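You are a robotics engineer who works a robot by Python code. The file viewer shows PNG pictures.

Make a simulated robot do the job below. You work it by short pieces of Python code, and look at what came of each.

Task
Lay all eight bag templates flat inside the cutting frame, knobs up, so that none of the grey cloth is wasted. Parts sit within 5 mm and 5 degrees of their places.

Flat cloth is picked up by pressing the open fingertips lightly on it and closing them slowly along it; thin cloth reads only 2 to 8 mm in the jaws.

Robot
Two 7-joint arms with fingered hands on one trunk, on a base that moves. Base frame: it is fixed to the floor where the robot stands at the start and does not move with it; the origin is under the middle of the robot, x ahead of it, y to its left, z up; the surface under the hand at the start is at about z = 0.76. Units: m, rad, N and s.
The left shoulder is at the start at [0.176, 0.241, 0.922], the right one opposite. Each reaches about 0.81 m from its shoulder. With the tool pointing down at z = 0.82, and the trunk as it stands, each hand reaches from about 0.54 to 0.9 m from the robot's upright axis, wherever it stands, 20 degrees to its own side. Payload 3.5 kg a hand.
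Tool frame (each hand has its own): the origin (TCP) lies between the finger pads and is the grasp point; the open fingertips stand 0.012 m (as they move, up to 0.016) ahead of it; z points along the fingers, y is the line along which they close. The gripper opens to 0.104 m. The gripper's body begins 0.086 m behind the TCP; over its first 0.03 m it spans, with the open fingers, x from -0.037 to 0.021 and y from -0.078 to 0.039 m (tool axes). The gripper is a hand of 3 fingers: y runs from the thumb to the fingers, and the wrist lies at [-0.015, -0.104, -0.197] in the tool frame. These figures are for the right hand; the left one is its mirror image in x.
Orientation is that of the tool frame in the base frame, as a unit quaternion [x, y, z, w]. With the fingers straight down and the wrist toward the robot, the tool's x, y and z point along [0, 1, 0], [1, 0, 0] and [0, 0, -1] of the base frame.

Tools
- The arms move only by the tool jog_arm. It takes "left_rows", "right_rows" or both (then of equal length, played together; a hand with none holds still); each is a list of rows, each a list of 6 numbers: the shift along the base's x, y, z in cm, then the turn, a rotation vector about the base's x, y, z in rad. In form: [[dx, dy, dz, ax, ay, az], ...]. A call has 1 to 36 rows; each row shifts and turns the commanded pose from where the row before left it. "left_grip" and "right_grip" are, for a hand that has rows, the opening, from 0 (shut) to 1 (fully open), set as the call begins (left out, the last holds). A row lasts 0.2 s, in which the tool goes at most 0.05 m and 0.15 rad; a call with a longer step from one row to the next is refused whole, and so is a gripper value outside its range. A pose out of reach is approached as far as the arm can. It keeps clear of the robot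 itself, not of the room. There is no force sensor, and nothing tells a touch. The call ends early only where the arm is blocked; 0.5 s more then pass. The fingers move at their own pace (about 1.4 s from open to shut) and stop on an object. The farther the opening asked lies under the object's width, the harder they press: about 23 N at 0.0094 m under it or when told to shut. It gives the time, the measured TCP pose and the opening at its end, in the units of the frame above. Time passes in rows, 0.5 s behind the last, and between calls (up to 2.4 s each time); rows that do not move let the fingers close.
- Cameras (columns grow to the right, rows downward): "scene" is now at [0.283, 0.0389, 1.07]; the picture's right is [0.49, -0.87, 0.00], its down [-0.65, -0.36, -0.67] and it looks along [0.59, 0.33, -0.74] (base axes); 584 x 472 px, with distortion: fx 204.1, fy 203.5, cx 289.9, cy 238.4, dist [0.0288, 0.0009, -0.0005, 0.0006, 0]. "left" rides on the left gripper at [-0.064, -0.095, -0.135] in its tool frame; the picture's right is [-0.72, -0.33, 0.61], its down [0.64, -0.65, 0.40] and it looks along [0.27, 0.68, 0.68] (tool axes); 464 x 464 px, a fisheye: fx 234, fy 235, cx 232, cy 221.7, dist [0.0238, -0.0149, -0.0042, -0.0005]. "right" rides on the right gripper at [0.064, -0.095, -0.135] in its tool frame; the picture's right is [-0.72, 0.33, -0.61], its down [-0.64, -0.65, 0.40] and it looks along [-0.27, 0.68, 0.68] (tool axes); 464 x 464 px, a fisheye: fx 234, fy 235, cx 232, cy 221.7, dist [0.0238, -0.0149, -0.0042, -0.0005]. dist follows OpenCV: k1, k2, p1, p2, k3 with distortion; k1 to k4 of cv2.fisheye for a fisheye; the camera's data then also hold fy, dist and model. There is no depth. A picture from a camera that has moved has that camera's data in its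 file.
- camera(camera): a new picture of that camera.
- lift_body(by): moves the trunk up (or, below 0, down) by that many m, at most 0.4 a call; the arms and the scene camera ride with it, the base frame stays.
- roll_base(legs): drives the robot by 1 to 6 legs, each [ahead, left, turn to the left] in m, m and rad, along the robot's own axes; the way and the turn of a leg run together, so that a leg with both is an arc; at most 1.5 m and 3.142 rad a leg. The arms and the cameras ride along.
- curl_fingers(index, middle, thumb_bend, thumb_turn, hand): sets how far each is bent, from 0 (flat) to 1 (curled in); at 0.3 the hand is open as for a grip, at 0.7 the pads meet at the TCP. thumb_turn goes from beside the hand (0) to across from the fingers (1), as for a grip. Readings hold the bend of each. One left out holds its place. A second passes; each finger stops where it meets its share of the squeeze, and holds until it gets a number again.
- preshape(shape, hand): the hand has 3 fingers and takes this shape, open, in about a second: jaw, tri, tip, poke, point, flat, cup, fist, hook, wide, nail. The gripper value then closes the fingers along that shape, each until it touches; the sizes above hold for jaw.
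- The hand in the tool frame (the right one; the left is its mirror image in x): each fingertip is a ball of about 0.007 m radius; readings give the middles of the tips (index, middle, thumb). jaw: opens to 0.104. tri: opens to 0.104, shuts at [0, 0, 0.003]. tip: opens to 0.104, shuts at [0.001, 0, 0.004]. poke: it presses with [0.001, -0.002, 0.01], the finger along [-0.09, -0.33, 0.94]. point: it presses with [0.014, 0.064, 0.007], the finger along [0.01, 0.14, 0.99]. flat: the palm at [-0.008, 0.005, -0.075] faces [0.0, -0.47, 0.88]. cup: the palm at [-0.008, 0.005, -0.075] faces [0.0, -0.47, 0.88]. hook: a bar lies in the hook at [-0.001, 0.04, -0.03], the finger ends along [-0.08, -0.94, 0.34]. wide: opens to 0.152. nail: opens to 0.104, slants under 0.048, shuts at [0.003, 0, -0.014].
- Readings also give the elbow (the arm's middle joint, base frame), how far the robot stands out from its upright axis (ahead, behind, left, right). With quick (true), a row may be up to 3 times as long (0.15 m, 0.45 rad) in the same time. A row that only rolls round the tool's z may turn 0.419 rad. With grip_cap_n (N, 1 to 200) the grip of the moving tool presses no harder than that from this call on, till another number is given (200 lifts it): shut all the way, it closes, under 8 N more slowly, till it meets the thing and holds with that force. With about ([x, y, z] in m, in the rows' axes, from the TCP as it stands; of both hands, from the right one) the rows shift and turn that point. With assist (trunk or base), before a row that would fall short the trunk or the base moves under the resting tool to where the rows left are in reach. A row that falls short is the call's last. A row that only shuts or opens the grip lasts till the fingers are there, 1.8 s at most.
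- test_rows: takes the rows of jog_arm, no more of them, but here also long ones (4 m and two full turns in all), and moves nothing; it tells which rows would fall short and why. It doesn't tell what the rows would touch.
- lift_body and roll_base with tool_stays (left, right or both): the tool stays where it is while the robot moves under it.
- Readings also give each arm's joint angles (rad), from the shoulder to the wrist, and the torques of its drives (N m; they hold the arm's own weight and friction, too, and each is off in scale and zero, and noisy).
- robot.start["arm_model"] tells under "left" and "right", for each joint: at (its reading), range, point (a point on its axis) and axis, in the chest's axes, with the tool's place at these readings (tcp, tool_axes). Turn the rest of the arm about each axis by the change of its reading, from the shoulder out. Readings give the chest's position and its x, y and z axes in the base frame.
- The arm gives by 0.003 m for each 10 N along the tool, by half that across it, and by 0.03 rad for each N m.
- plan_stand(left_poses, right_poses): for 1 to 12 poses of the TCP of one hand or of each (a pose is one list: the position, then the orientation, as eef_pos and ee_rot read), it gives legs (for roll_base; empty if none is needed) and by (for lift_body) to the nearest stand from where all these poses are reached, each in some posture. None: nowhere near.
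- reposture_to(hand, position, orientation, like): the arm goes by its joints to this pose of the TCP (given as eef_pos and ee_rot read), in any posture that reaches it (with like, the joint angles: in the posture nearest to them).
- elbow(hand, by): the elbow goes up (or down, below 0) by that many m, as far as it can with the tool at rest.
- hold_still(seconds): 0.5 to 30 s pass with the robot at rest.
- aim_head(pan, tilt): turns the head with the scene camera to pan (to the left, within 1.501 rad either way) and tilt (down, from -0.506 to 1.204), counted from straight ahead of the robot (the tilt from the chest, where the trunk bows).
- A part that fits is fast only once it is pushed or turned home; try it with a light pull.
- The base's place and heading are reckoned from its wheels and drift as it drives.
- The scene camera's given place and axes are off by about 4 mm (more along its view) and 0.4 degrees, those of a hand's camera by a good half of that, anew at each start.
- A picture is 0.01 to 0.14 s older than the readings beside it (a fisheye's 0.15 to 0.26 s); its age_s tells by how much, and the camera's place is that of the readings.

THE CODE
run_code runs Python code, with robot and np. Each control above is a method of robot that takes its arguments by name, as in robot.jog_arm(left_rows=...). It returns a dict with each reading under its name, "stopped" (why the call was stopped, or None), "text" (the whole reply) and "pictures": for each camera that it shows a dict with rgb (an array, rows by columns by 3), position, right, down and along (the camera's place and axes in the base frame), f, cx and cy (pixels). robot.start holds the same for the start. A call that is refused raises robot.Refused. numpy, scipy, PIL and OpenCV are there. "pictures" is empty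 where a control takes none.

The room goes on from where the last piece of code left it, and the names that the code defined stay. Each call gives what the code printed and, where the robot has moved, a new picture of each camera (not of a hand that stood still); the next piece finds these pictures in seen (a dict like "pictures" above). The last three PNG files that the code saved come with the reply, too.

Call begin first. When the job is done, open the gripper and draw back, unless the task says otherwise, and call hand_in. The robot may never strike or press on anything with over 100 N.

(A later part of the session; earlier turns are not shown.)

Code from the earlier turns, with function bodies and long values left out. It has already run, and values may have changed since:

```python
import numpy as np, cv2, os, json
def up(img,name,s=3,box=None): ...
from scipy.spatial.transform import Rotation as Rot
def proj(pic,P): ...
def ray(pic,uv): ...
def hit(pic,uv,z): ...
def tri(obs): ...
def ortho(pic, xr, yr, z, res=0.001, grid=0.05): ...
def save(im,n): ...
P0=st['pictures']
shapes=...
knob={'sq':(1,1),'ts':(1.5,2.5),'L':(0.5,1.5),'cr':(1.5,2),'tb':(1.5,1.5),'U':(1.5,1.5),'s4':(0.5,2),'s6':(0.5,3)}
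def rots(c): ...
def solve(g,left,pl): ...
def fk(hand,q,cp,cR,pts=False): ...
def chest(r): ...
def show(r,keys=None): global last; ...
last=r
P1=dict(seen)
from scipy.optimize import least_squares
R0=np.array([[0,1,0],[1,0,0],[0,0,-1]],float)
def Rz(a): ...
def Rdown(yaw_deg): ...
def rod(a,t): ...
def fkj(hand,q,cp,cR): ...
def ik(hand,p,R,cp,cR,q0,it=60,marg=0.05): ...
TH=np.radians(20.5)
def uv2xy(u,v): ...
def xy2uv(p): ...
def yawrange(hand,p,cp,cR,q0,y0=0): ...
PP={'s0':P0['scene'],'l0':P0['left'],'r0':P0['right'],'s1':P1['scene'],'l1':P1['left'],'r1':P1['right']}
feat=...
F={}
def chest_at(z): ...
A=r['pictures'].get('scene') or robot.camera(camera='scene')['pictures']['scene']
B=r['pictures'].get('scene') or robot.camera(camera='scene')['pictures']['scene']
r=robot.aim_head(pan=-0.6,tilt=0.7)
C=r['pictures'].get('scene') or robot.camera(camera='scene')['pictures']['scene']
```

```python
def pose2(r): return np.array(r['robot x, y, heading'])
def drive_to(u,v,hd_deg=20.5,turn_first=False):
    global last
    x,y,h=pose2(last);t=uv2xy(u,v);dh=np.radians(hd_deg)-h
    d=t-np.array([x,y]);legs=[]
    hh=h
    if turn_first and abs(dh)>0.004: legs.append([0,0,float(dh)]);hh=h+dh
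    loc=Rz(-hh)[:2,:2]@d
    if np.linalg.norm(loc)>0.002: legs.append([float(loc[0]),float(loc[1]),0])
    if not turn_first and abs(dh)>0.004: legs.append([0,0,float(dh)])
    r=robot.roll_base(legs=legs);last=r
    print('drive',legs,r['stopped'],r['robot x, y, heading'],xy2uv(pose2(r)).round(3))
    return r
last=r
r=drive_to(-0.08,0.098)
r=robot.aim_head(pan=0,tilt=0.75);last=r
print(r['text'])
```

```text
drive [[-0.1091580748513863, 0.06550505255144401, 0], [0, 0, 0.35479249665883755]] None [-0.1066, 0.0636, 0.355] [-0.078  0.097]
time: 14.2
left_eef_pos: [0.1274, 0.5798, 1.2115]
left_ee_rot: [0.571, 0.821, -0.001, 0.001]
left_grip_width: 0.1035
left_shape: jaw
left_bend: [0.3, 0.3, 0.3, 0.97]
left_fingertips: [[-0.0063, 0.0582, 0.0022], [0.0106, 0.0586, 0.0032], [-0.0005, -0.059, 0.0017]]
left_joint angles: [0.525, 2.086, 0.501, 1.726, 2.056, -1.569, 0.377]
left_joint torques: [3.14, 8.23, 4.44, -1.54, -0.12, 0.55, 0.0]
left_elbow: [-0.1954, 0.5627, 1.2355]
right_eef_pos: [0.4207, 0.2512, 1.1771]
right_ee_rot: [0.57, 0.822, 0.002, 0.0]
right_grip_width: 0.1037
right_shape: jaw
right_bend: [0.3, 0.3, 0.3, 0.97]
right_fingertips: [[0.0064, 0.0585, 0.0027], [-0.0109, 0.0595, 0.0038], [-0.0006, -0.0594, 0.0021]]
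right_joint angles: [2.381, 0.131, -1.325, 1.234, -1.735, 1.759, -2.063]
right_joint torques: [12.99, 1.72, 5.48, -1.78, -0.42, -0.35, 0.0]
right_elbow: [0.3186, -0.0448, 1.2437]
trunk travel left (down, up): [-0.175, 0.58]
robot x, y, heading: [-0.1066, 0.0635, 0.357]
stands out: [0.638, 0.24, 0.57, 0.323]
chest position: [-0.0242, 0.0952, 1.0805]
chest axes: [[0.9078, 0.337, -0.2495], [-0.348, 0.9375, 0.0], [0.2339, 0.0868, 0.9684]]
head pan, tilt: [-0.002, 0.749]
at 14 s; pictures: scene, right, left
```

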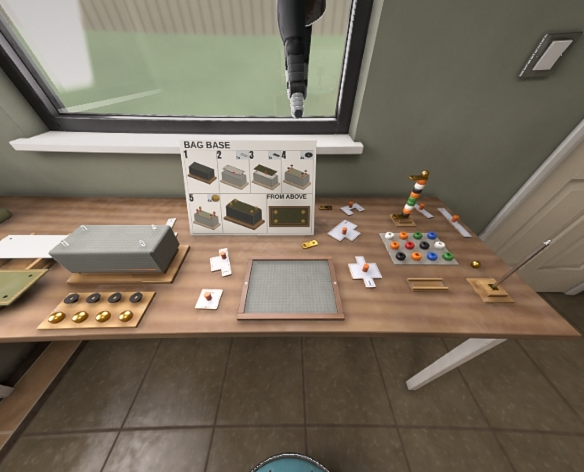

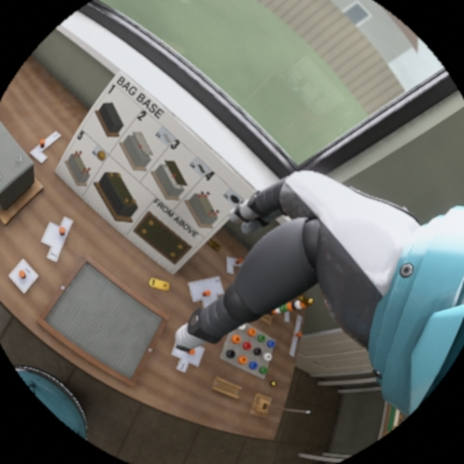

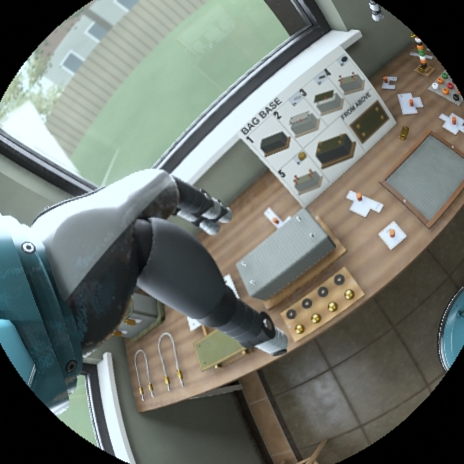

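```python
RT=Rz(TH)   # table->base
def tpic(p):
    q=dict(p)
    for k in('position','right','down','along'): q[k]=RT.T@np.array(p[k])
    return q
def tpose(hand,r=None):
    r=r or last
    return RT.T@np.array(r[hand+'_eef_pos']),RT.T@Rot.from_quat(r[hand+'_ee_rot']).as_matrix()
def yawof(R):
    M=R@R0.T; return np.degrees(np.arctan2(M[1,0]-M[0,1],M[0,0]+M[1,1]))
def stat(hand,r=None):
    r=r or last;p,R=tpose(hand,r);y=yawof(R)
    tilt=np.degrees(Rot.from_matrix(R@Rdown(y).T).as_rotvec())
    print(hand,'t',r['time'],'uvz',p.round(4),'yaw %.2f'%y,'tilt',tilt[:2].round(2),'w',r[hand+'_grip_width'],'elbow',(RT.T@np.array(r[hand+'_elbow'])).round(3),'q',r[hand+'_joint angles'],'stopped',r['stopped'])
def mkrows(p0,R0_,p1,R1,step=0.03,astep=0.1,dyaw=None):
    if dyaw is None: rv=Rot.from_matrix(R1@R0_.T).as_rotvec()
    else: rv=dyaw
    d=p1-p0;n=int(max(1,np.ceil(np.linalg.norm(d)/step-1e-9),np.ceil(np.linalg.norm(rv)/astep-1e-9)))
    row=[float(x) for x in np.r_[RT@d*100/n,RT@rv/n]]
    return [row]*n
def jog(hand,rows,grip=None,**kw):
    global last
    for i in range(0,len(rows),36):
        a={hand+'_rows':rows[i:i+36]}
        if grip is not None:a[hand+'_grip']=float(grip)
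        r=robot.jog_arm(**a,**kw);last=r
        if r['stopped']: print('STOPPED',r['stopped']);break
    return r
def goto(hand,p,yaw=None,step=0.03,astep=0.1,grip=None,R=None,test=False,quiet=False,**kw):
    p0,Rc=tpose(hand)
    if R is None: R=Rdown(yaw) if yaw is not None else Rc
    rows=mkrows(p0,Rc,np.array(p,float),R,step,astep)
    if test:
        t=robot.test_rows(**{hand+'_rows':rows[:36]});print(t['text']);return t
    r=jog(hand,rows,grip,**kw)
    if not quiet: stat(hand)
    return r
def rel(hand,d=(0,0,0),dyaw=0,step=0.03,astep=0.1,grip=None,quiet=False,rv=None,**kw):
    rv=np.array([0,0,np.radians(dyaw)]) if rv is None else np.array(rv,float)
    rows=mkrows(np.zeros(3),None,np.array(d,float),None,step,astep,dyaw=rv)
    r=jog(hand,rows,grip,**kw)
    if not quiet: stat(hand)
    return r
SH=[]
def snap(cam,tag=''):
    global last
    r=robot.camera(camera=cam)
    p=tpic(r['pictures'][cam]);p['cam']=cam;p['tag']=tag
    if 'right_eef_pos' in r: last=r
    if cam!='scene': p['tp'],p['tR']=tpose(cam)
    p['read']={k:v for k,v in last.items() if k not in('pictures','text')}
    SH.append(p);return p
stat('right');stat('left')
goto('right',(0.46,0.0,0.95),0,test=True)
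r=goto('right',(0.46,0.0,1.0),0)
p=snap('right');print(last.keys())
```

```text
right t 14.2 uvz [0.482  0.088  1.1771] yaw 0.02 tilt [ 0.13 -0.19] w 0.1037 elbow [ 0.283 -0.154  1.244] q [2.381, 0.131, -1.325, 1.234, -1.735, 1.759, -2.063] stopped None
left t 14.2 uvz [0.3224 0.4985 1.2115] yaw -0.14 tilt [-0.16  0.03] w 0.1035 elbow [0.014 0.595 1.236] q [0.525, 2.086, 0.501, 1.726, 2.056, -1.569, 0.377] stopped None
every row is in reach
right fingertips at the last pose, as now bent (base frame): [[0.484, 0.187, 0.947], [0.49, 0.171, 0.946], [0.376, 0.141, 0.948]]
right t 16.0 uvz [ 0.4604 -0.0021  1.0012] yaw 0.02 tilt [ 0.13 -0.19] w 0.1037 elbow [ 0.285 -0.287  1.158] q [2.161, 0.581, -1.52, 1.967, -1.862, 1.555, -1.759] stopped None
dict_keys(['stopped', 'text', 'time', 'left_eef_pos', 'left_ee_rot', 'left_grip_width', 'left_shape', 'left_bend', 'left_fingertips', 'left_joint angles', 'left_joint torques', 'left_elbow', 'right_eef_pos', 'right_ee_rot', 'right_grip_width', 'right_shape', 'right_bend', 'right_fingertips', 'right_joint angles', 'right_joint torques', 'right_elbow', "right joints allow a turn about the tool's z of", 'trunk travel left (down, up)', 'robot x, y, heading', 'stands out', 'chest position', 'chest axes', 'head pan, tilt', 'pictures'])
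at 16 s; pictures: scene, right
```

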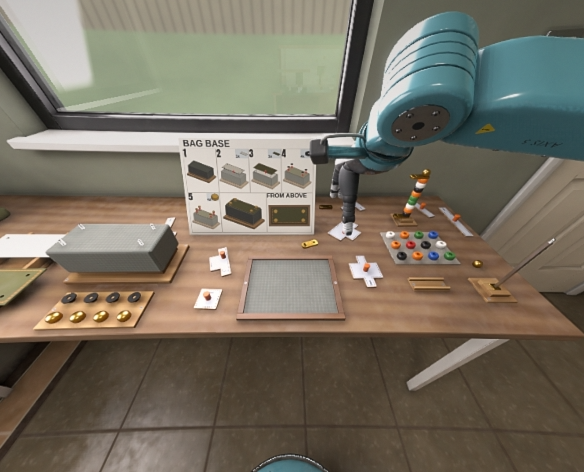

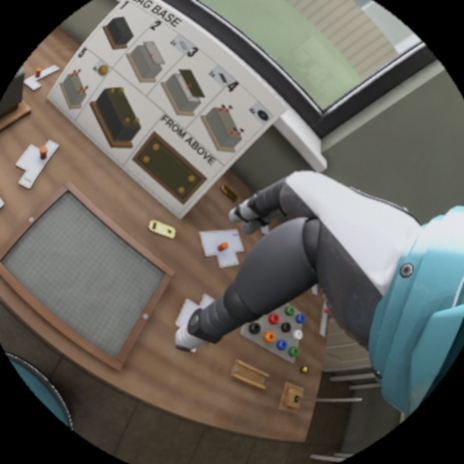

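```python
CAL=[SH[-1]]
for pos,yaw in [((0.46,0.0,0.9),0),((0.46,0.06,0.84),0),((0.46,0.06,0.84),35)]:
    r=goto('right',pos,yaw)
    if r['stopped']:break
    robot.hold_still(seconds=0.5)
    CAL.append(snap('right','cal'))
print(last["right joints allow a turn about the tool's z of"])
for p in CAL: print(p['tR'].T@(p['position']-p['tp']),(p['tR'].T@np.array([p['right'],p['down'],p['along']]).T).T.round(4).tolist())
for p,n in zip(CAL[1:],'abc'): up(p['rgb'],n+'.png',2)
```

```text
right t 17.3 uvz [0.4594 0.0013 0.8981] yaw -0.14 tilt [-0.16  0.03] w 0.1037 elbow [ 0.297 -0.286  1.106] q [1.976, 0.581, -1.651, 2.051, -2.105, 1.464, -1.627] stopped None
right t 18.9 uvz [0.4605 0.0606 0.8415] yaw -0.14 tilt [-0.13  0.19] w 0.1037 elbow [ 0.323 -0.231  1.076] q [1.866, 0.379, -1.716, 1.932, -2.232, 1.456, -1.506] stopped None
right t 21.3 uvz [0.4599 0.0592 0.8404] yaw 35.31 tilt [ 0.25 -0.05] w 0.1037 elbow [ 0.301 -0.278  1.079] q [1.869, 0.555, -1.733, 1.936, -2.107, 0.99, -2.19] stopped None
[5.76, -0.349]
[ 0.06449808 -0.09458172 -0.13586492] [[-0.7217, 0.3255, -0.6109], [-0.6382, -0.6547, 0.4051], [-0.268, 0.6822, 0.6802]]
[ 0.06399516 -0.09446768 -0.13523146] [[-0.7187, 0.3283, -0.6129], [-0.6412, -0.6539, 0.4016], [-0.2689, 0.6816, 0.6805]]
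[ 0.06346864 -0.0941041  -0.13493702] [[-0.7197, 0.3249, -0.6135], [-0.6402, -0.6527, 0.4052], [-0.2688, 0.6844, 0.6778]]
[ 0.06457486 -0.09428891 -0.13400701] [[-0.7189, 0.327, -0.6133], [-0.6413, -0.6525, 0.4038], [-0.2681, 0.6836, 0.6788]]
at 22 s; pictures: scene, right, a.png, b.png, c.png
```

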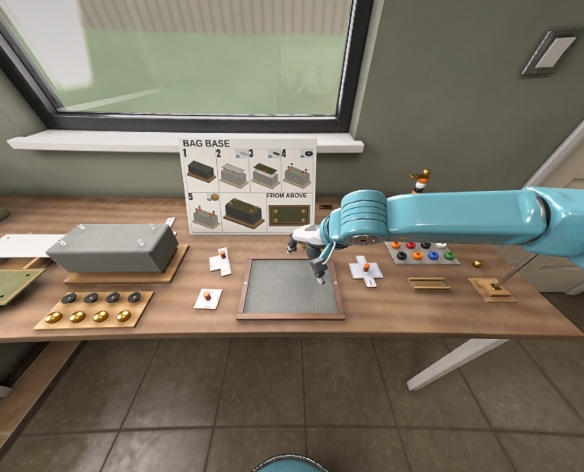

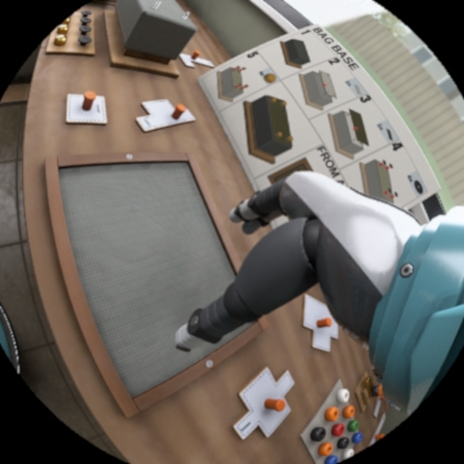

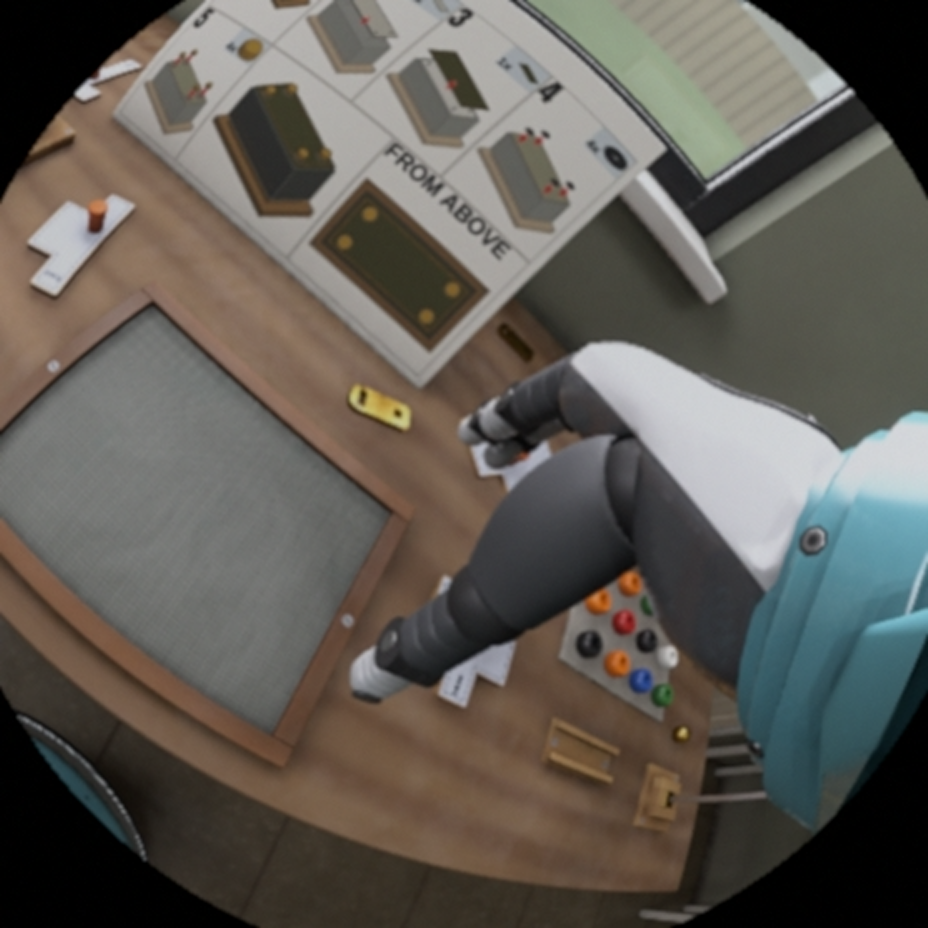

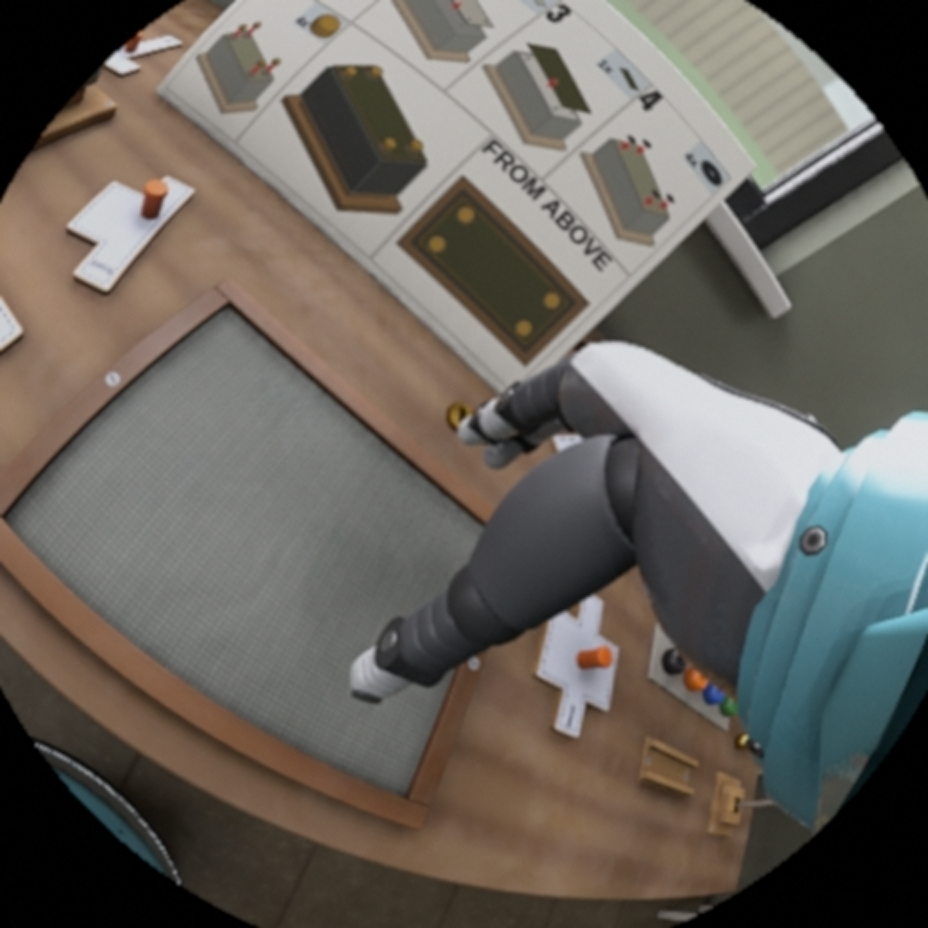

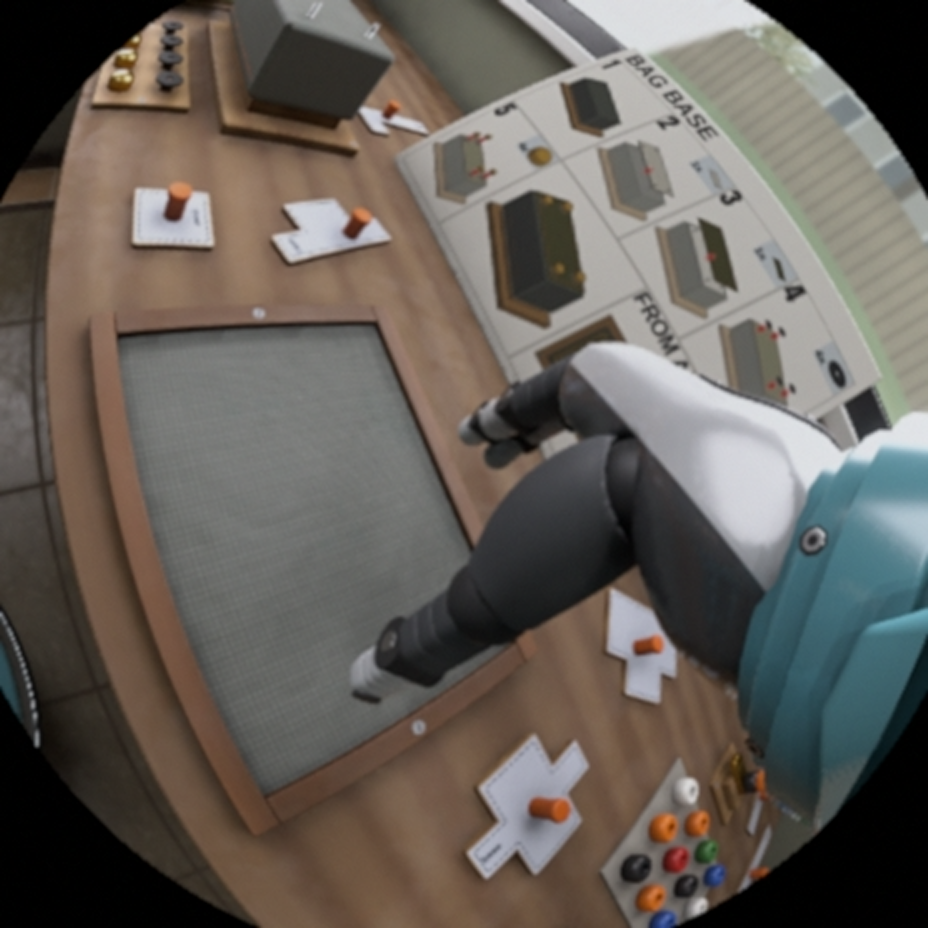

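```python
for pos,yaw in [((0.46,0.08,0.84),-35),((0.46,0.0,0.84),-70),((0.50,-0.11,0.85),-60),((0.50,-0.113,0.85),-10),((0.52,-0.13,0.85),35)]:
    r=goto('right',pos,yaw)
    if r['stopped']:break
    robot.hold_still(seconds=0.5)
    CAL.append(snap('right','cal'))
save(np.vstack([np.hstack([p['rgb'] for p in CAL[4:7]]),np.hstack([p['rgb'] for p in CAL[7:9]]+[CAL[3]['rgb']])]),'a.png')
save(ortho(CAL[3],(0.33,0.58),(-0.05,0.25),0.772,0.00025,0.01*5),'b.png')
save(ortho(CAL[7],(0.42,0.58),(-0.2,-0.03),0.763,0.0002,0.01*5),'c.png')
```

```text
right t 24.7 uvz [0.4607 0.0814 0.8395] yaw -35.29 tilt [0.19 0.18] w 0.1037 elbow [ 0.332 -0.146  1.069] q [1.841, 0.106, -1.695, 1.665, -2.105, 1.81, -1.002] stopped None
right t 27.0 uvz [ 4.598e-01 -8.000e-04  8.389e-01] yaw -70.15 tilt [-0.23 -0.11] w 0.1037 elbow [ 0.331 -0.163  1.112] q [1.993, 0.159, -1.887, 1.592, -1.737, 1.845, -0.536] stopped None
right t 28.8 uvz [ 0.5002 -0.1093  0.8506] yaw -59.83 tilt [0.2  0.36] w 0.1038 elbow [ 0.303 -0.259  1.14 ] q [2.114, 0.471, -2.019, 1.726, -1.859, 1.635, -0.869] stopped None
right t 31.5 uvz [ 0.5001 -0.1134  0.8505] yaw -9.63 tilt [-0.18 -0.37] w 0.1038 elbow [ 0.255 -0.336  1.137] q [2.164, 0.77, -2.089, 1.984, -2.152, 1.134, -1.567] stopped None
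right t 34.0 uvz [ 0.5193 -0.1316  0.849 ] yaw 34.70 tilt [-0.2  0.3] w 0.1038 elbow [ 0.231 -0.366  1.123] q [2.192, 0.909, -2.129, 1.758, -1.55, 0.639, -2.897] stopped None
at 35 s; pictures: scene, right, a.png, b.png, c.png
```

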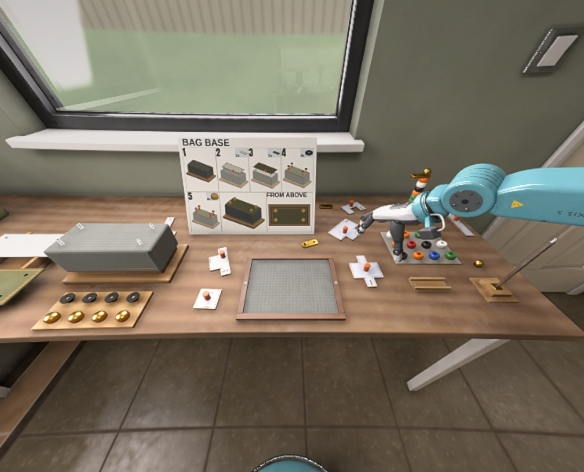

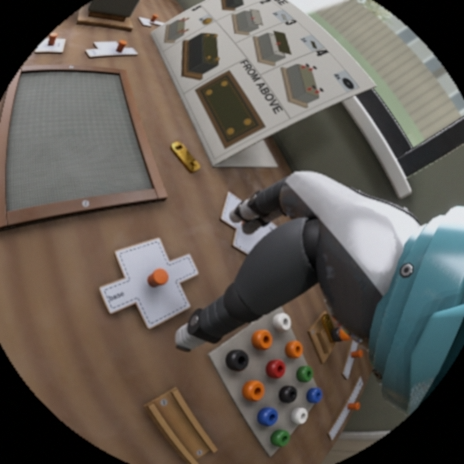

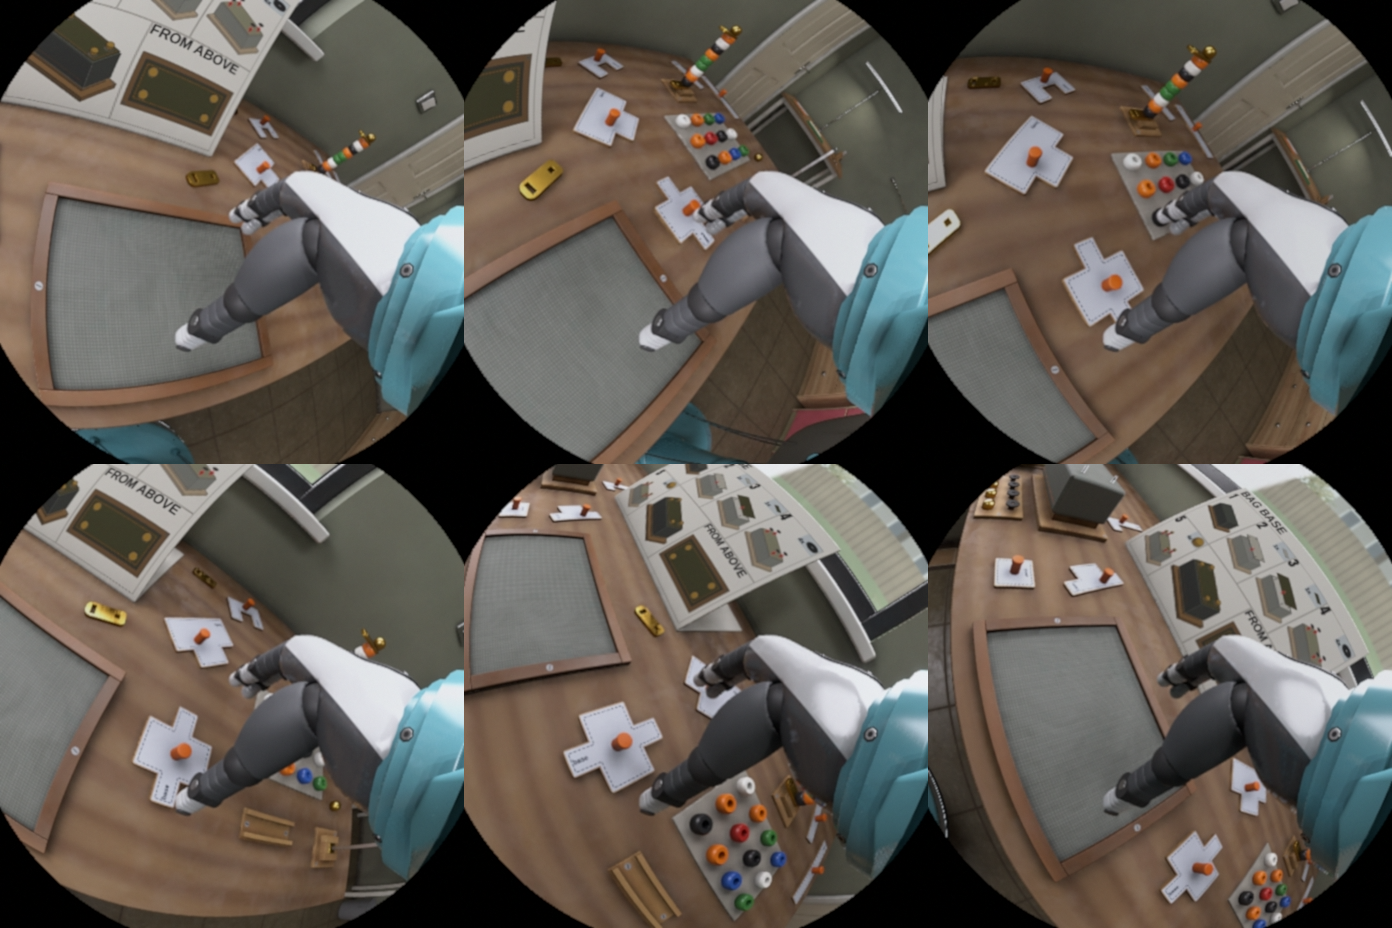

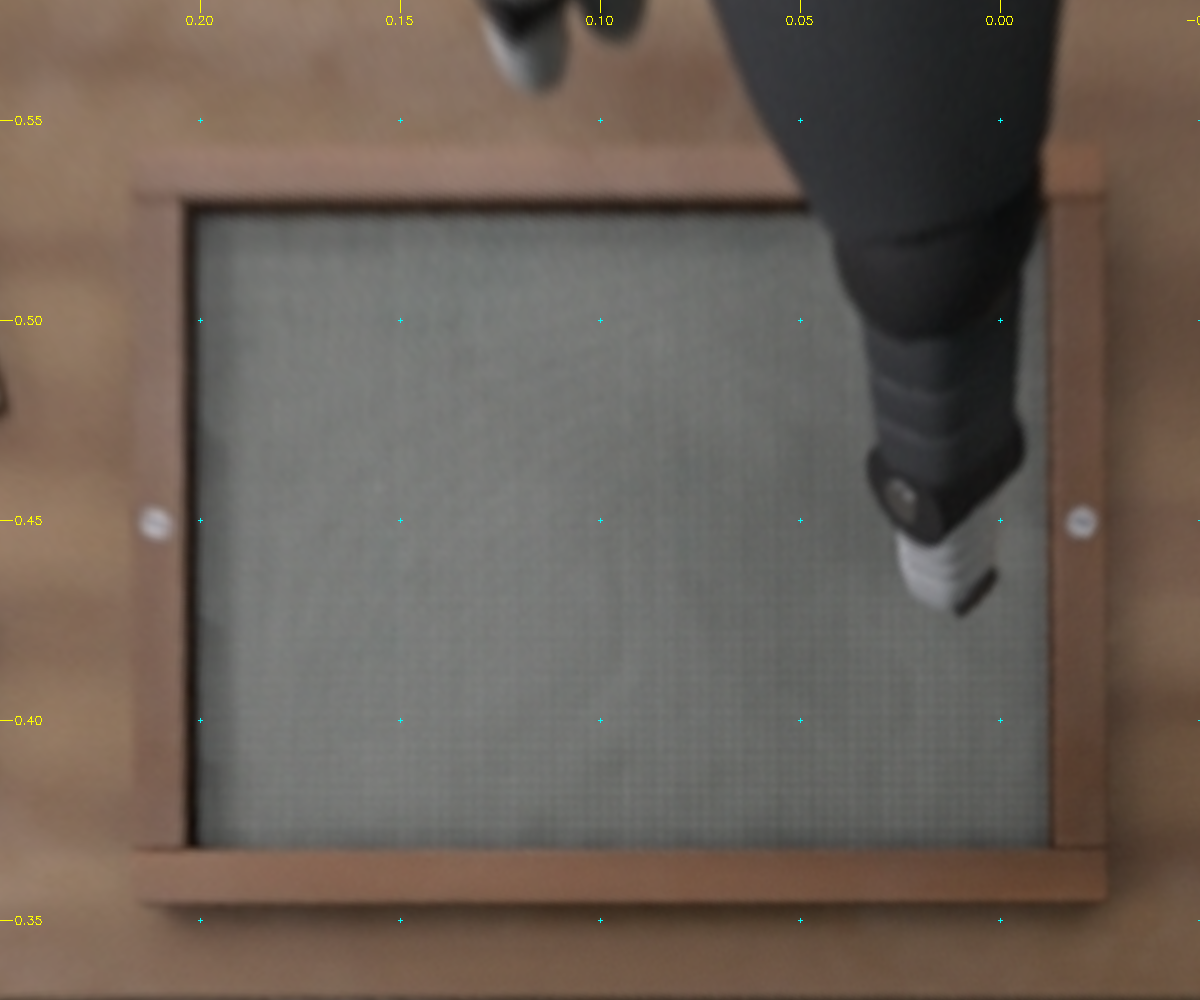

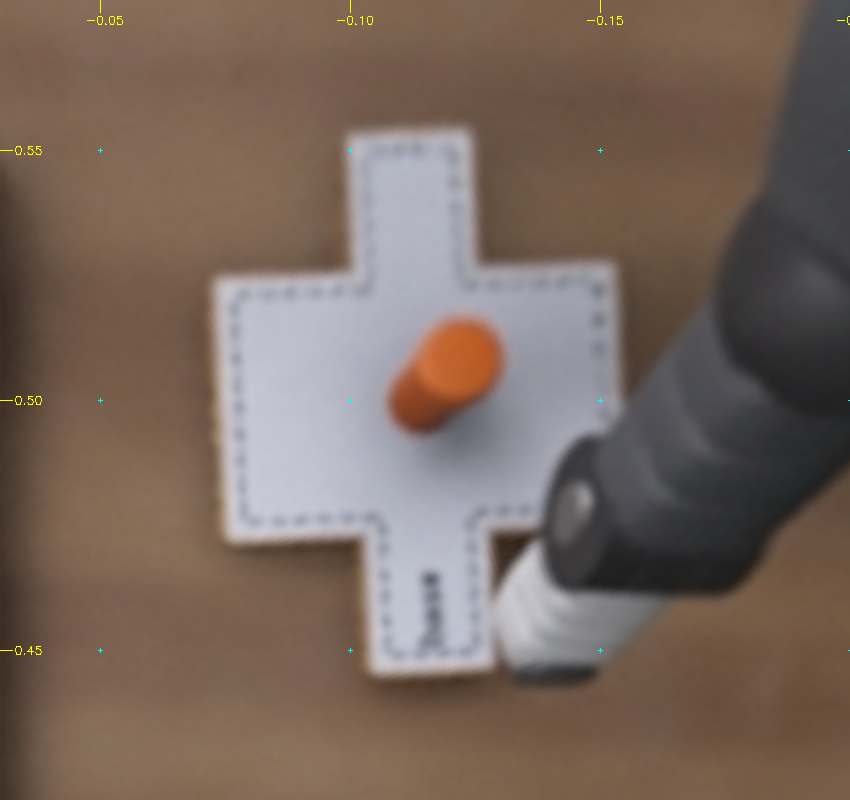

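```python
from scipy.ndimage import map_coordinates, gaussian_filter1d
def outline(cells):
    cs=set(cells);E={}
    for i,j in cs:
        if (i,j-1) not in cs:E[(i,j)]=(i+1,j)
        if (i+1,j) not in cs:E[(i+1,j)]=(i+1,j+1)
        if (i,j+1) not in cs:E[(i+1,j+1)]=(i,j+1)
        if (i-1,j) not in cs:E[(i,j+1)]=(i,j)
    s=min(E);P=[s]
    while E[P[-1]]!=s:P.append(E[P[-1]])
    P=np.array(P,float);keep=[k for k in range(len(P)) if not np.allclose(P[k]-P[k-1],P[(k+1)%len(P)]-P[k])]
    return P[keep]
OUT={k:outline(v) for k,v in shapes.items()}
def poly(name,c=0.028,g=0.0015):
    # CCW polygon in (u,v) about the knob; u=j, v=-i
    P=(OUT[name]-np.array(knob[name]))*c;P=np.c_[P[:,1],-P[:,0]]
    e1=P-np.roll(P,1,0);e2=np.roll(P,-1,0)-P
    n=lambda e:np.c_[e[:,1],-e[:,0]]/np.linalg.norm(e,axis=1,keepdims=True)
    return P-g*(n(e1)+n(e2))
def edgepts(name,sp=0.003,m=0.003):
    P=poly(name);out=[]
    for k in range(len(P)):
        L=np.linalg.norm(P[(k+1)%len(P)]-P[k]);n=max(2,int((L-2*m)/sp)+1)
        for s in np.linspace(m/L,1-m/L,n):out.append((k,s))
    return np.array([o[0] for o in out]),np.array([o[1] for o in out])
EP={k:edgepts(k) for k in shapes}
def localpts(name,c=0.028,g=0.0015):
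    P=poly(name,c,g);k,s=EP[name];A=P[k];B=P[(k+1)%len(P)];T=(B-A)/np.linalg.norm(B-A,axis=1,keepdims=True)
    X=A+(B-A)*s[:,None]
    z=np.zeros((len(X),1))
    return np.c_[X,z],np.c_[T,z],np.c_[T[:,1],-T[:,0],z]
def imnormal(pic,X,T,N):
    a=proj(pic,X);t=proj(pic,X+T*1e-3)-a;t/=np.maximum(np.linalg.norm(t,axis=1,keepdims=True),1e-9)
    n=np.c_[t[:,1],-t[:,0]];s=np.sign(((proj(pic,X+N*1e-3)-a)*n).sum(1));return a,t,n*s[:,None]
def profiles(img,a,t,n,S):
    pr=0
    for w in(-1,0,1):
        Q=a[:,None,:]+n[:,None,:]*S[None,:,None]+t[:,None,:]*w
        pr=pr+np.stack([map_coordinates(img[...,c],[Q[...,1],Q[...,0]],order=3,prefilter=False,mode='nearest') for c in range(3)],-1)
    return pr/3
def fimg(pic):
    if 'fl' not in pic: pic['fl']=pic['rgb'].astype(np.float32)
    return pic['fl']
def findedge(pic,X,T,N,rng_=3,wts=(0,0,1),thr=8):
    a,t,n=imnormal(pic,X,T,N);S=np.arange(-rng_-1,rng_+1.01,0.25)
    pr=profiles(fimg(pic),a,t,n,S);f=pr@np.array(wts,float)
    gq=-np.gradient(f,0.25,axis=1);gq=gaussian_filter1d(gq,1.5,axis=1)
    k=np.argmax(gq[:,4:-4],1)+4;i=np.arange(len(k));y0,y1,y2=gq[i,k-1],gq[i,k],gq[i,k+1]
    den=y0-2*y1+y2;d=S[k]+0.25*np.clip(0.5*(y0-y2)/np.where(np.abs(den)<1e-9,-1e-9,den),-1,1)
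    h,w=pic['rgb'].shape[:2]
    ok=(y1>thr)&(y1>=y0)&(y1>=y2)&(a[:,0]>4)&(a[:,0]<w-5)&(a[:,1]>4)&(a[:,1]<h-5)
    if pic['model']=='fisheye': ok&=np.hypot(a[:,0]-232,a[:,1]-222)<250
    if pic.get('mask') is not None:
        ai=np.clip(np.round(a).astype(int),0,[w-1,h-1]);ok&=~pic['mask'][ai[:,1],ai[:,0]]
    return a+n*d[:,None],n,ok,y1
# hand mask for the open hand (from a 2x picture)
mR=np.zeros((464,464),np.uint8)
cv2.fillPoly(mR,[np.array([(345,680),(375,640),(445,585),(480,520),(505,485),(480,460),(455,430),(490,395),(560,360),(590,335),(640,340),(780,400),(850,440),(927,405),(927,927),(800,830),(740,750),(735,680),(680,660),(635,570),(560,620),(440,690),(370,708)])//2],1)
MASK={'right':cv2.dilate(mR,np.ones((7,7),np.uint8))>0}
MASK['left']=MASK['right'][:,::-1].copy()
for p in CAL:p['mask']=MASK['right']
def corr(pic,m):
    # m: 3 shifts in camera axes (m), 3 rot in camera axes
    q=dict(pic);C=np.array([pic['right'],pic['down'],pic['along']]).T
    U,_,Vt=np.linalg.svd(C);C=U@Vt
    q['position']=pic['position']+C@m[:3];C=C@Rot.from_rotvec(m[3:6]).as_matrix()
    q['right'],q['down'],q['along']=C.T;return q
def blob(pic,X,rad,fun,size=0.008):
    # centroid of a disc on the plane z=X[2]
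    for it in range(3):
        g=np.arange(-size,size+1e-9,0.00025);A_,B_=np.meshgrid(g,g,indexing='ij')
        P=np.stack([X[0]+A_,X[1]+B_,np.full_like(A_,X[2])],-1);uv=proj(pic,P).astype(np.float32)
        if uv.min()<2 or uv[...,0].max()>pic['rgb'].shape[1]-3 or uv[...,1].max()>pic['rgb'].shape[0]-3:return None
        im=cv2.remap(fimg(pic),uv[...,0],uv[...,1],cv2.INTER_CUBIC);f=fun(im)
        rr=np.hypot(A_,B_)
        bg=np.median(f[(rr>rad*1.25)&(rr<rad*1.55)]);hi=np.percentile(f[rr<size],90)
        if hi-bg<25:return None
        w=np.clip((f-bg)/(hi-bg)*3-0.8,0,1)*(rr<(size if it==0 else rad*1.55))
        X=np.array([X[0]+(w*A_).sum()/w.sum(),X[1]+(w*B_).sum()/w.sum(),X[2]])
    area=w.sum()*0.00025**2
    if not 0.6<area/(np.pi*rad**2)<1.6:return None
    uv=proj(pic,X)
    if pic.get('mask') is not None and pic['mask'][int(uv[1]),int(uv[0])]:return None
    if pic['model']=='fisheye' and np.hypot(uv[0]-232,uv[1]-222)>250:return None
    return uv
scr0=[np.array([0.4495,0.211,0.772]),np.array([0.4495,-0.0205,0.772])]
SO=[]
for i,p in enumerate(CAL):
    for s in(0,1):
        uv=blob(p,scr0[s],0.004,lambda im:im[...,2])
        if uv is not None: SO.append((i,s,uv));print(i,s,hit(p,uv,0.772)[0].round(4))
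for s in(0,1):
    print(tri([(CAL[i],uv) for i,ss,uv in SO if ss==s]))
```

```text
0 0 [0.4514 0.2142 0.772 ]
0 1 [ 0.4516 -0.0205  0.772 ]
1 0 [0.4505 0.2114 0.772 ]
1 1 [ 0.4509 -0.0216  0.772 ]
2 0 [0.4519 0.2126 0.772 ]
3 0 [0.4491 0.211  0.772 ]
3 1 [ 0.4495 -0.0203  0.772 ]
4 0 [0.4525 0.2149 0.772 ]
5 1 [ 0.4543 -0.0216  0.772 ]
6 1 [ 0.4553 -0.0235  0.772 ]
7 1 [ 0.4536 -0.0229  0.772 ]
8 0 [0.4499 0.2068 0.772 ]
8 1 [ 0.4506 -0.026   0.772 ]
(array([0.45256079, 0.21529599, 0.7666968 ]), [array([0.4 , 0.47]), array([-0.25, -0.65]), array([-1.41,  0.68]), array([ 0.51, -0.19]), array([0.24, 1.03]), array([ 0.87, -0.02])])
(array([ 0.45316865, -0.02325341,  0.76635514]), [array([0.82, 0.36]), array([-0.05, -0.36]), array([0.96, 0.3 ]), array([-1.12,  1.25]), array([-0.51,  1.17]), array([-0.08,  1.76]), array([ 1.27, -0.18])])
at 35 s; pictures: none, as the robot has not moved
```

```python
def place(name,pose,z,c=0.028,g=0.0015):
    X,T,N=localpts(name,c,g);R=Rz(np.radians(pose[2]));return X@R.T+np.array([pose[0],pose[1],z]),T@R.T,N@R.T
def knob_occl(pic,X,kn,ztop=0.793,rad=0.0105):
    # does the ray from the camera to X pass through the knob at kn (u,v)?
    C=pic['position'];o=np.zeros(len(X),bool)
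    for z in np.linspace(X[0,2]+0.002,ztop,8):
        s=(z-X[:,2])/(C[2]-X[:,2]);Q=X+(C-X)*s[:,None];o|=np.hypot(Q[:,0]-kn[0],Q[:,1]-kn[1])<rad
    return o
def overlay(pic,polys,s=3,box=None,pts=None):
    im=cv2.resize(pic['rgb'],None,fx=s,fy=s,interpolation=cv2.INTER_CUBIC)
    for P in polys:
        Q=np.vstack([np.linspace(P[k],P[(k+1)%len(P)],12) for k in range(len(P))]);uv=(proj(pic,Q)+0.5)*s-0.5
        if uv.min()>-500: cv2.polylines(im,[np.round(uv*16).astype(np.int32)],True,(255,0,0),1,cv2.LINE_AA,4)
    if pts is not None:
        for q in (pts+0.5)*s-0.5: cv2.circle(im,tuple(np.round(q*16).astype(int).tolist()),20,(0,255,0),-1,cv2.LINE_AA,4)
    if box is not None: im=im[box[1]*s:box[3]*s,box[0]*s:box[2]*s]
    return im
def poly3(name,pose,z,c=0.028,g=0.0015):
    P=poly(name,c,g);return np.c_[P,np.zeros(len(P))]@Rz(np.radians(pose[2])).T+np.array([pose[0],pose[1],z])
def coarse(pic,name,pose,z,rng_=0.008,arng=8,c=0.028,g=0.0015):
    best=None;B=fimg(pic)[...,2]
    for da in np.arange(-arng,arng+.1,1.5):
        X,T,N=place(name,(pose[0],pose[1],pose[2]+da),z,c,g)
        d=np.arange(-rng_,rng_+1e-9,0.001);D=np.stack(np.meshgrid(d,d,[0.],indexing='ij'),-1).reshape(-1,1,3)
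        a=proj(pic,X-N*0.0015+D).astype(np.float32);b=proj(pic,X+N*0.0015+D).astype(np.float32)
        df=cv2.remap(B,a[...,0],a[...,1],cv2.INTER_LINEAR)-cv2.remap(B,b[...,0],b[...,1],cv2.INTER_LINEAR)
        sc=np.clip(df,-20,70).mean(1);k=np.argmax(sc)
        if best is None or sc[k]>best[0]:best=(sc[k],np.array([pose[0]+D[k,0,0],pose[1]+D[k,0,1],pose[2]+da]))
    return best
def fitpiece(pic,name,pose,z,c=0.028,g=0.0015,rs=(3,2,1.5),thr=8):
    pose=np.array(pose,float)
    for rr in rs:
        X,T,N=place(name,pose,z,c,g);e,n,ok,s=findedge(pic,X,T,N,rr,thr=thr);ok&=~knob_occl(pic,X,pose)
        if ok.sum()<12:return None
        f=lambda x:((proj(pic,place(name,x,z,c,g)[0])-e)*n).sum(1)[ok]
        o=least_squares(f,pose,loss='cauchy',f_scale=0.3,x_scale=[1e-3,1e-3,1]);pose=o.x
    res=((proj(pic,place(name,pose,z,c,g)[0])-e)*n).sum(1);ok2=ok&(np.abs(res)<0.8)
    return dict(pose=pose,e=e,n=n,ok=ok2,rms=np.sqrt(np.mean(res[ok2]**2)),frac=ok2.mean())
PO={'cr':[0.501,-0.113,2],'tb':[0.661,-0.084,-45],'ts':[0.546,0.298,19.5],'sq':[0.409,0.303,-3]}
EO=[]
for i,p in enumerate(CAL):
    for nme,po in PO.items():
        sc,pc=coarse(p,nme,po,0.763)
        if sc<25:continue
        f=fitpiece(p,nme,pc,0.763)
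        if f and f['frac']>0.45:
            EO.append((i,nme,f));print(i,nme,round(sc),f['pose'].round(4),round(f['rms'],2),round(f['frac'],2))
names=list(PO)
def unpack(x):
    return x[:6]*1e-3,x[6]*1e-3,x[7]*1e-3,x[8]*1e-3,x[9:15].reshape(2,3)*1e-3,x[15:27].reshape(4,3)*[1e-3,1e-3,1],x[27:].reshape(-1,6)*1e-3
def resid(x,sp=0.4,sr=1.5):
    m,c,g,z,scr,pp,dv=unpack(x);pics=[corr(p,m+dv[i]) for i,p in enumerate(CAL)];r=[]
    for i,nme,f in EO:
        r.append(((proj(pics[i],place(nme,pp[names.index(nme)],z,c,g)[0])-f['e'])*f['n']).sum(1)[f['ok']]/0.7)
    for i,s,uv in SO:r.append((proj(pics[i],scr[s])-uv)/0.15)
    r.append((dv[:,:3]*1e3/sp).ravel());r.append((dv[:,3:]*1e3/sr).ravel());r.append(m[:3]/0.003);r.append(m[3:]/0.005)
    return np.concatenate(r)
x0=np.r_[np.zeros(6),28,1.5,763,np.ravel(scr0)*1e3,(np.array([PO[n] for n in names])*[1e3,1e3,1]).ravel(),np.zeros(6*len(CAL))]
o=least_squares(resid,x0)
m,c,g,z,scr,pp,dv=unpack(o.x)
np.set_printoptions(suppress=True,linewidth=160)
print('mount',(m*1e3).round(2),'c,g,z',c,g,z);print(scr,pp);print((dv*1e3).round(2));print(np.sqrt(np.mean(o.fun**2)))
cov=np.linalg.inv(o.jac.T@o.jac);print(np.sqrt(np.diag(cov))[:15].round(2))
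```

```text
0 tb 45 [  0.6576  -0.085  -44.2883] 0.14 0.8
0 ts 57 [ 0.5479  0.2972 19.1083] 0.19 0.92
1 ts 60 [ 0.5469  0.2945 19.1774] 0.23 0.9
2 cr 53 [ 0.4989 -0.1125  2.4998] 0.16 0.63
2 ts 63 [ 0.5485  0.2951 19.2652] 0.24 0.89
3 cr 65 [ 0.4969 -0.1132  2.6167] 0.18 0.91
3 tb 46 [  0.655   -0.0852 -44.3896] 0.12 0.66
3 ts 58 [ 0.5458  0.2945 19.1734] 0.22 0.9
3 sq 60 [ 0.4095  0.2994 -2.5765] 0.23 0.88
4 tb 44 [  0.6587  -0.0835 -43.9147] 0.11 0.7
5 cr 55 [ 0.4998 -0.1156  2.3544] 0.19 0.7
5 tb 63 [  0.6595  -0.0884 -44.1126] 0.25 0.97
6 cr 59 [ 0.5004 -0.1162  2.5722] 0.15 0.81
6 tb 67 [  0.6604  -0.0886 -44.1842] 0.24 1.0
7 cr 61 [ 0.4998 -0.1141  2.5493] 0.15 0.76
7 tb 63 [  0.6586  -0.0863 -44.3509] 0.2 1.0
8 cr 70 [ 0.4971 -0.1164  2.554 ] 0.21 1.0
8 ts 47 [ 0.5464  0.2931 19.3583] 0.24 0.91
mount [ 0.18  0.5  -1.2  -1.76  3.38 -1.72] c,g,z 0.028159452051546616 0.0010667165258808023 0.7609356658071157
[[ 0.45235445  0.21446915  0.7664078 ]
 [ 0.45249134 -0.02413079  0.76671977]] [[  0.49890924  -0.1173192    2.51760884]
 [  0.66032574  -0.08929209 -44.185608  ]
 [  0.54857077   0.29637522  19.19327743]
 [  0.41050066   0.30127406  -2.59406706]]
[[ 0.15 -0.01 -0.09  0.38  1.28 -0.48]
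 [-0.19 -0.47  0.06  1.12 -0.42  1.62]
 [-0.23  0.31 -0.66 -0.5  -1.65 -0.29]
 [ 0.03  0.07  0.13  0.66 -0.12  0.89]
 [ 0.32 -0.    0.62 -0.81  1.27  0.33]
 [-0.47 -0.05 -0.15 -0.18 -1.76 -0.58]
 [-0.22  0.02  0.41  0.03 -0.51 -0.91]
 [ 0.46  0.47 -0.76 -1.41  1.25 -1.2 ]
 [ 0.15 -0.33  0.41  0.54  0.97  0.45]]
0.21442864047159924
[1.87 1.26 2.05 1.43 1.25 1.55 0.09 0.08 3.04 0.56 0.56 3.06 0.33 0.3  3.04]
at 35 s; pictures: none, as the robot has not moved
```

```python
def Rtilt(yaw,ru,rv): return Rot.from_rotvec(np.radians([ru,rv,0])).as_matrix()@Rdown(yaw)
for pos,yaw,ru,rv in [((0.50,-0.07,0.86),0,0,0),((0.50,-0.07,0.86),0,25,0),((0.50,-0.07,0.86),10,25,20),((0.50,-0.07,0.86),0,0,25),((0.52,-0.09,0.86),0,-20,0),((0.54,-0.07,0.87),0,0,-25),((0.52,-0.07,0.87),0,20,-20),((0.50,-0.11,0.86),0,0,0)]:
    t=robot.test_rows(right_rows=mkrows(*tpose('right'),np.array(pos),Rtilt(yaw,ru,rv)))
    if 'every row is in reach' not in t['text']: print('skip',t['text']);continue
    r=goto('right',pos,R=Rtilt(yaw,ru,rv))
    if r['stopped']:break
    robot.hold_still(seconds=0.5)
    p=snap('right','cal');p['mask']=MASK['right'];CAL.append(p)
def collect(CAL,PO,scr0,z):
    EO=[];SO=[]
    for i,p in enumerate(CAL):
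        for s in(0,1):
            uv=blob(p,scr0[s],0.004,lambda im:im[...,2])
            if uv is not None: SO.append((i,s,uv))
        for nme,po in PO.items():
            sc,pc=coarse(p,nme,po,z,arng=3)
            if sc<25:continue
            f=fitpiece(p,nme,pc,z,g=0.0011)
            if f and f['frac']>0.45: EO.append((i,nme,f))
    return EO,SO
PO={n:pp[i] for i,n in enumerate(names)}
EO,SO=collect(CAL,PO,scr,0.761)
print([(i,n) for i,n,f in EO],[(i,s) for i,s,_ in SO])
x0=np.r_[o.x[:27],np.zeros(6*len(CAL))]
o=least_squares(resid,x0)
m,c,g,z,scr,pp,dv=unpack(o.x)
print('mount',(m*1e3).round(2),'c,g,z',c,g,z);print(scr,pp);print((dv*1e3).round(2));print(np.sqrt(np.mean(o.fun**2)))
cov=np.linalg.inv(o.jac.T@o.jac);print(np.sqrt(np.diag(cov))[:15].round(2))
```

```text
right t 36.6 uvz [ 0.5012 -0.0688  0.8611] yaw 0.02 tilt [ 0.42 -0.41] w 0.1038 elbow [ 0.27  -0.315  1.156] q [2.217, 0.682, -2.107, 1.965, -2.093, 1.031, -1.653] stopped None
right t 38.5 uvz [ 0.4994 -0.0707  0.86  ] yaw 0.10 tilt [24.83  0.1 ] w 0.1038 elbow [ 0.223 -0.371  1.113] q [2.093, 0.949, -2.042, 1.981, -2.075, 0.653, -1.677] stopped None
right t 40.3 uvz [ 0.5013 -0.0686  0.8595] yaw 9.86 tilt [24.88 20.19] w 0.1038 elbow [ 0.253 -0.347  1.112] q [2.03, 0.826, -1.969, 1.609, -1.223, 0.766, -2.531] stopped None
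right t 42.5 uvz [ 0.4997 -0.0716  0.8607] yaw 0.10 tilt [-0.03 24.73] w 0.1038 elbow [ 0.29  -0.269  1.166] q [2.224, 0.506, -2.147, 1.525, -1.367, 1.098, -2.224] stopped None
right t 44.6 uvz [ 0.519  -0.0894  0.8598] yaw -0.07 tilt [-19.62   0.  ] w 0.1038 elbow [ 0.293 -0.253  1.18 ] q [2.279, 0.447, -2.229, 1.838, -2.033, 1.203, -1.74] stopped None
right t 46.7 uvz [ 0.5395 -0.0686  0.87  ] yaw -0.06 tilt [ -0.03 -24.9 ] w 0.1038 elbow [ 0.273 -0.311  1.139] q [2.154, 0.677, -2.206, 2.086, -2.766, 1.14, -1.222] stopped None
right t 48.5 uvz [ 0.5211 -0.0705  0.8698] yaw 0.15 tilt [ 19.6  -20.06] w 0.1038 elbow [ 0.224 -0.373  1.095] q [1.99, 0.948, -2.033, 2.114, -2.808, 0.824, -1.21] stopped None
right t 50.4 uvz [ 0.4998 -0.1115  0.8587] yaw 0.02 tilt [0.15 0.38] w 0.1038 elbow [ 0.244 -0.338  1.158] q [2.255, 0.784, -2.185, 1.976, -2.08, 0.958, -1.742] stopped None
[(0, 'tb'), (0, 'ts'), (1, 'ts'), (2, 'cr'), (2, 'ts'), (3, 'cr'), (3, 'tb'), (3, 'ts'), (3, 'sq'), (4, 'tb'), (5, 'cr'), (5, 'tb'), (6, 'cr'), (6, 'tb'), (7, 'cr'), (7, 'tb'), (8, 'cr'), (8, 'ts'), (9, 'cr'), (9, 'tb'), (10, 'ts'), (11, 'ts'), (11, 'sq'), (12, 'cr'), (12, 'tb'), (13, 'cr'), (13, 'tb'), (14, 'cr'), (14, 'tb'), (15, 'cr'), (15, 'tb'), (16, 'cr'), (16, 'tb')] [(0, 0), (0, 1), (1, 0), (1, 1), (2, 0), (3, 0), (3, 1), (4, 0), (5, 1), (6, 1), (7, 1), (8, 0), (8, 1), (9, 1), (10, 0), (10, 1), (11, 0), (11, 1), (12, 1), (13, 1), (14, 1), (15, 1), (16, 1)]
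mount [ 2.21 -1.1  -3.65 -2.73  3.78 -2.01] c,g,z 0.02820341496851129 0.0010855529976890078 0.7640219499227952
[[ 0.45250214  0.21461556  0.76951125]
 [ 0.45260021 -0.02442027  0.76985826]] [[  0.49903675  -0.11777494   2.52597432]
 [  0.66064712  -0.08958587 -44.18031851]
 [  0.54884604   0.2964719   19.13707144]
 [  0.4105032    0.30147353  -2.64425168]]
[[ 0.23 -0.07 -0.08  0.74  1.25 -0.43]
 [-0.11 -0.48  0.02  1.26 -0.26  1.57]
 [-0.25  0.33 -0.54 -0.41 -1.75 -0.15]
 [ 0.11  0.2   0.2   0.93 -0.62  1.08]
 [ 0.28 -0.05  0.68 -0.57  1.04  0.24]
 [-0.5  -0.17 -0.05  0.2  -1.81 -0.75]
 [-0.19 -0.07  0.65  0.71 -0.35 -1.26]
 [ 0.63  0.56 -0.56 -1.17  1.41 -1.83]
 [ 0.38  0.09  0.3   0.8   0.92  0.66]
 [ 0.12 -0.05  0.53 -1.08  0.73  0.57]
 [-0.29  0.26  0.06 -0.75 -0.08 -0.72]
 [ 0.01 -0.22  0.11  0.77  0.39  0.06]
 [ 0.22 -0.08  0.4  -0.89  0.43  0.73]
 [-0.06  0.34 -1.17 -0.8   0.35  0.12]
 [-0.18 -0.56 -0.68  1.11 -0.07  0.15]
 [-0.41 -0.21  0.43 -0.25 -1.05  0.76]
 [ 0.06  0.16 -0.35 -0.85 -0.2  -0.99]]
0.232048523194772
[0.4  0.37 0.47 1.09 0.92 1.16 0.07 0.06 0.56 0.46 0.51 0.59 0.29 0.28 0.53]
at 51 s; pictures: scene, right
```

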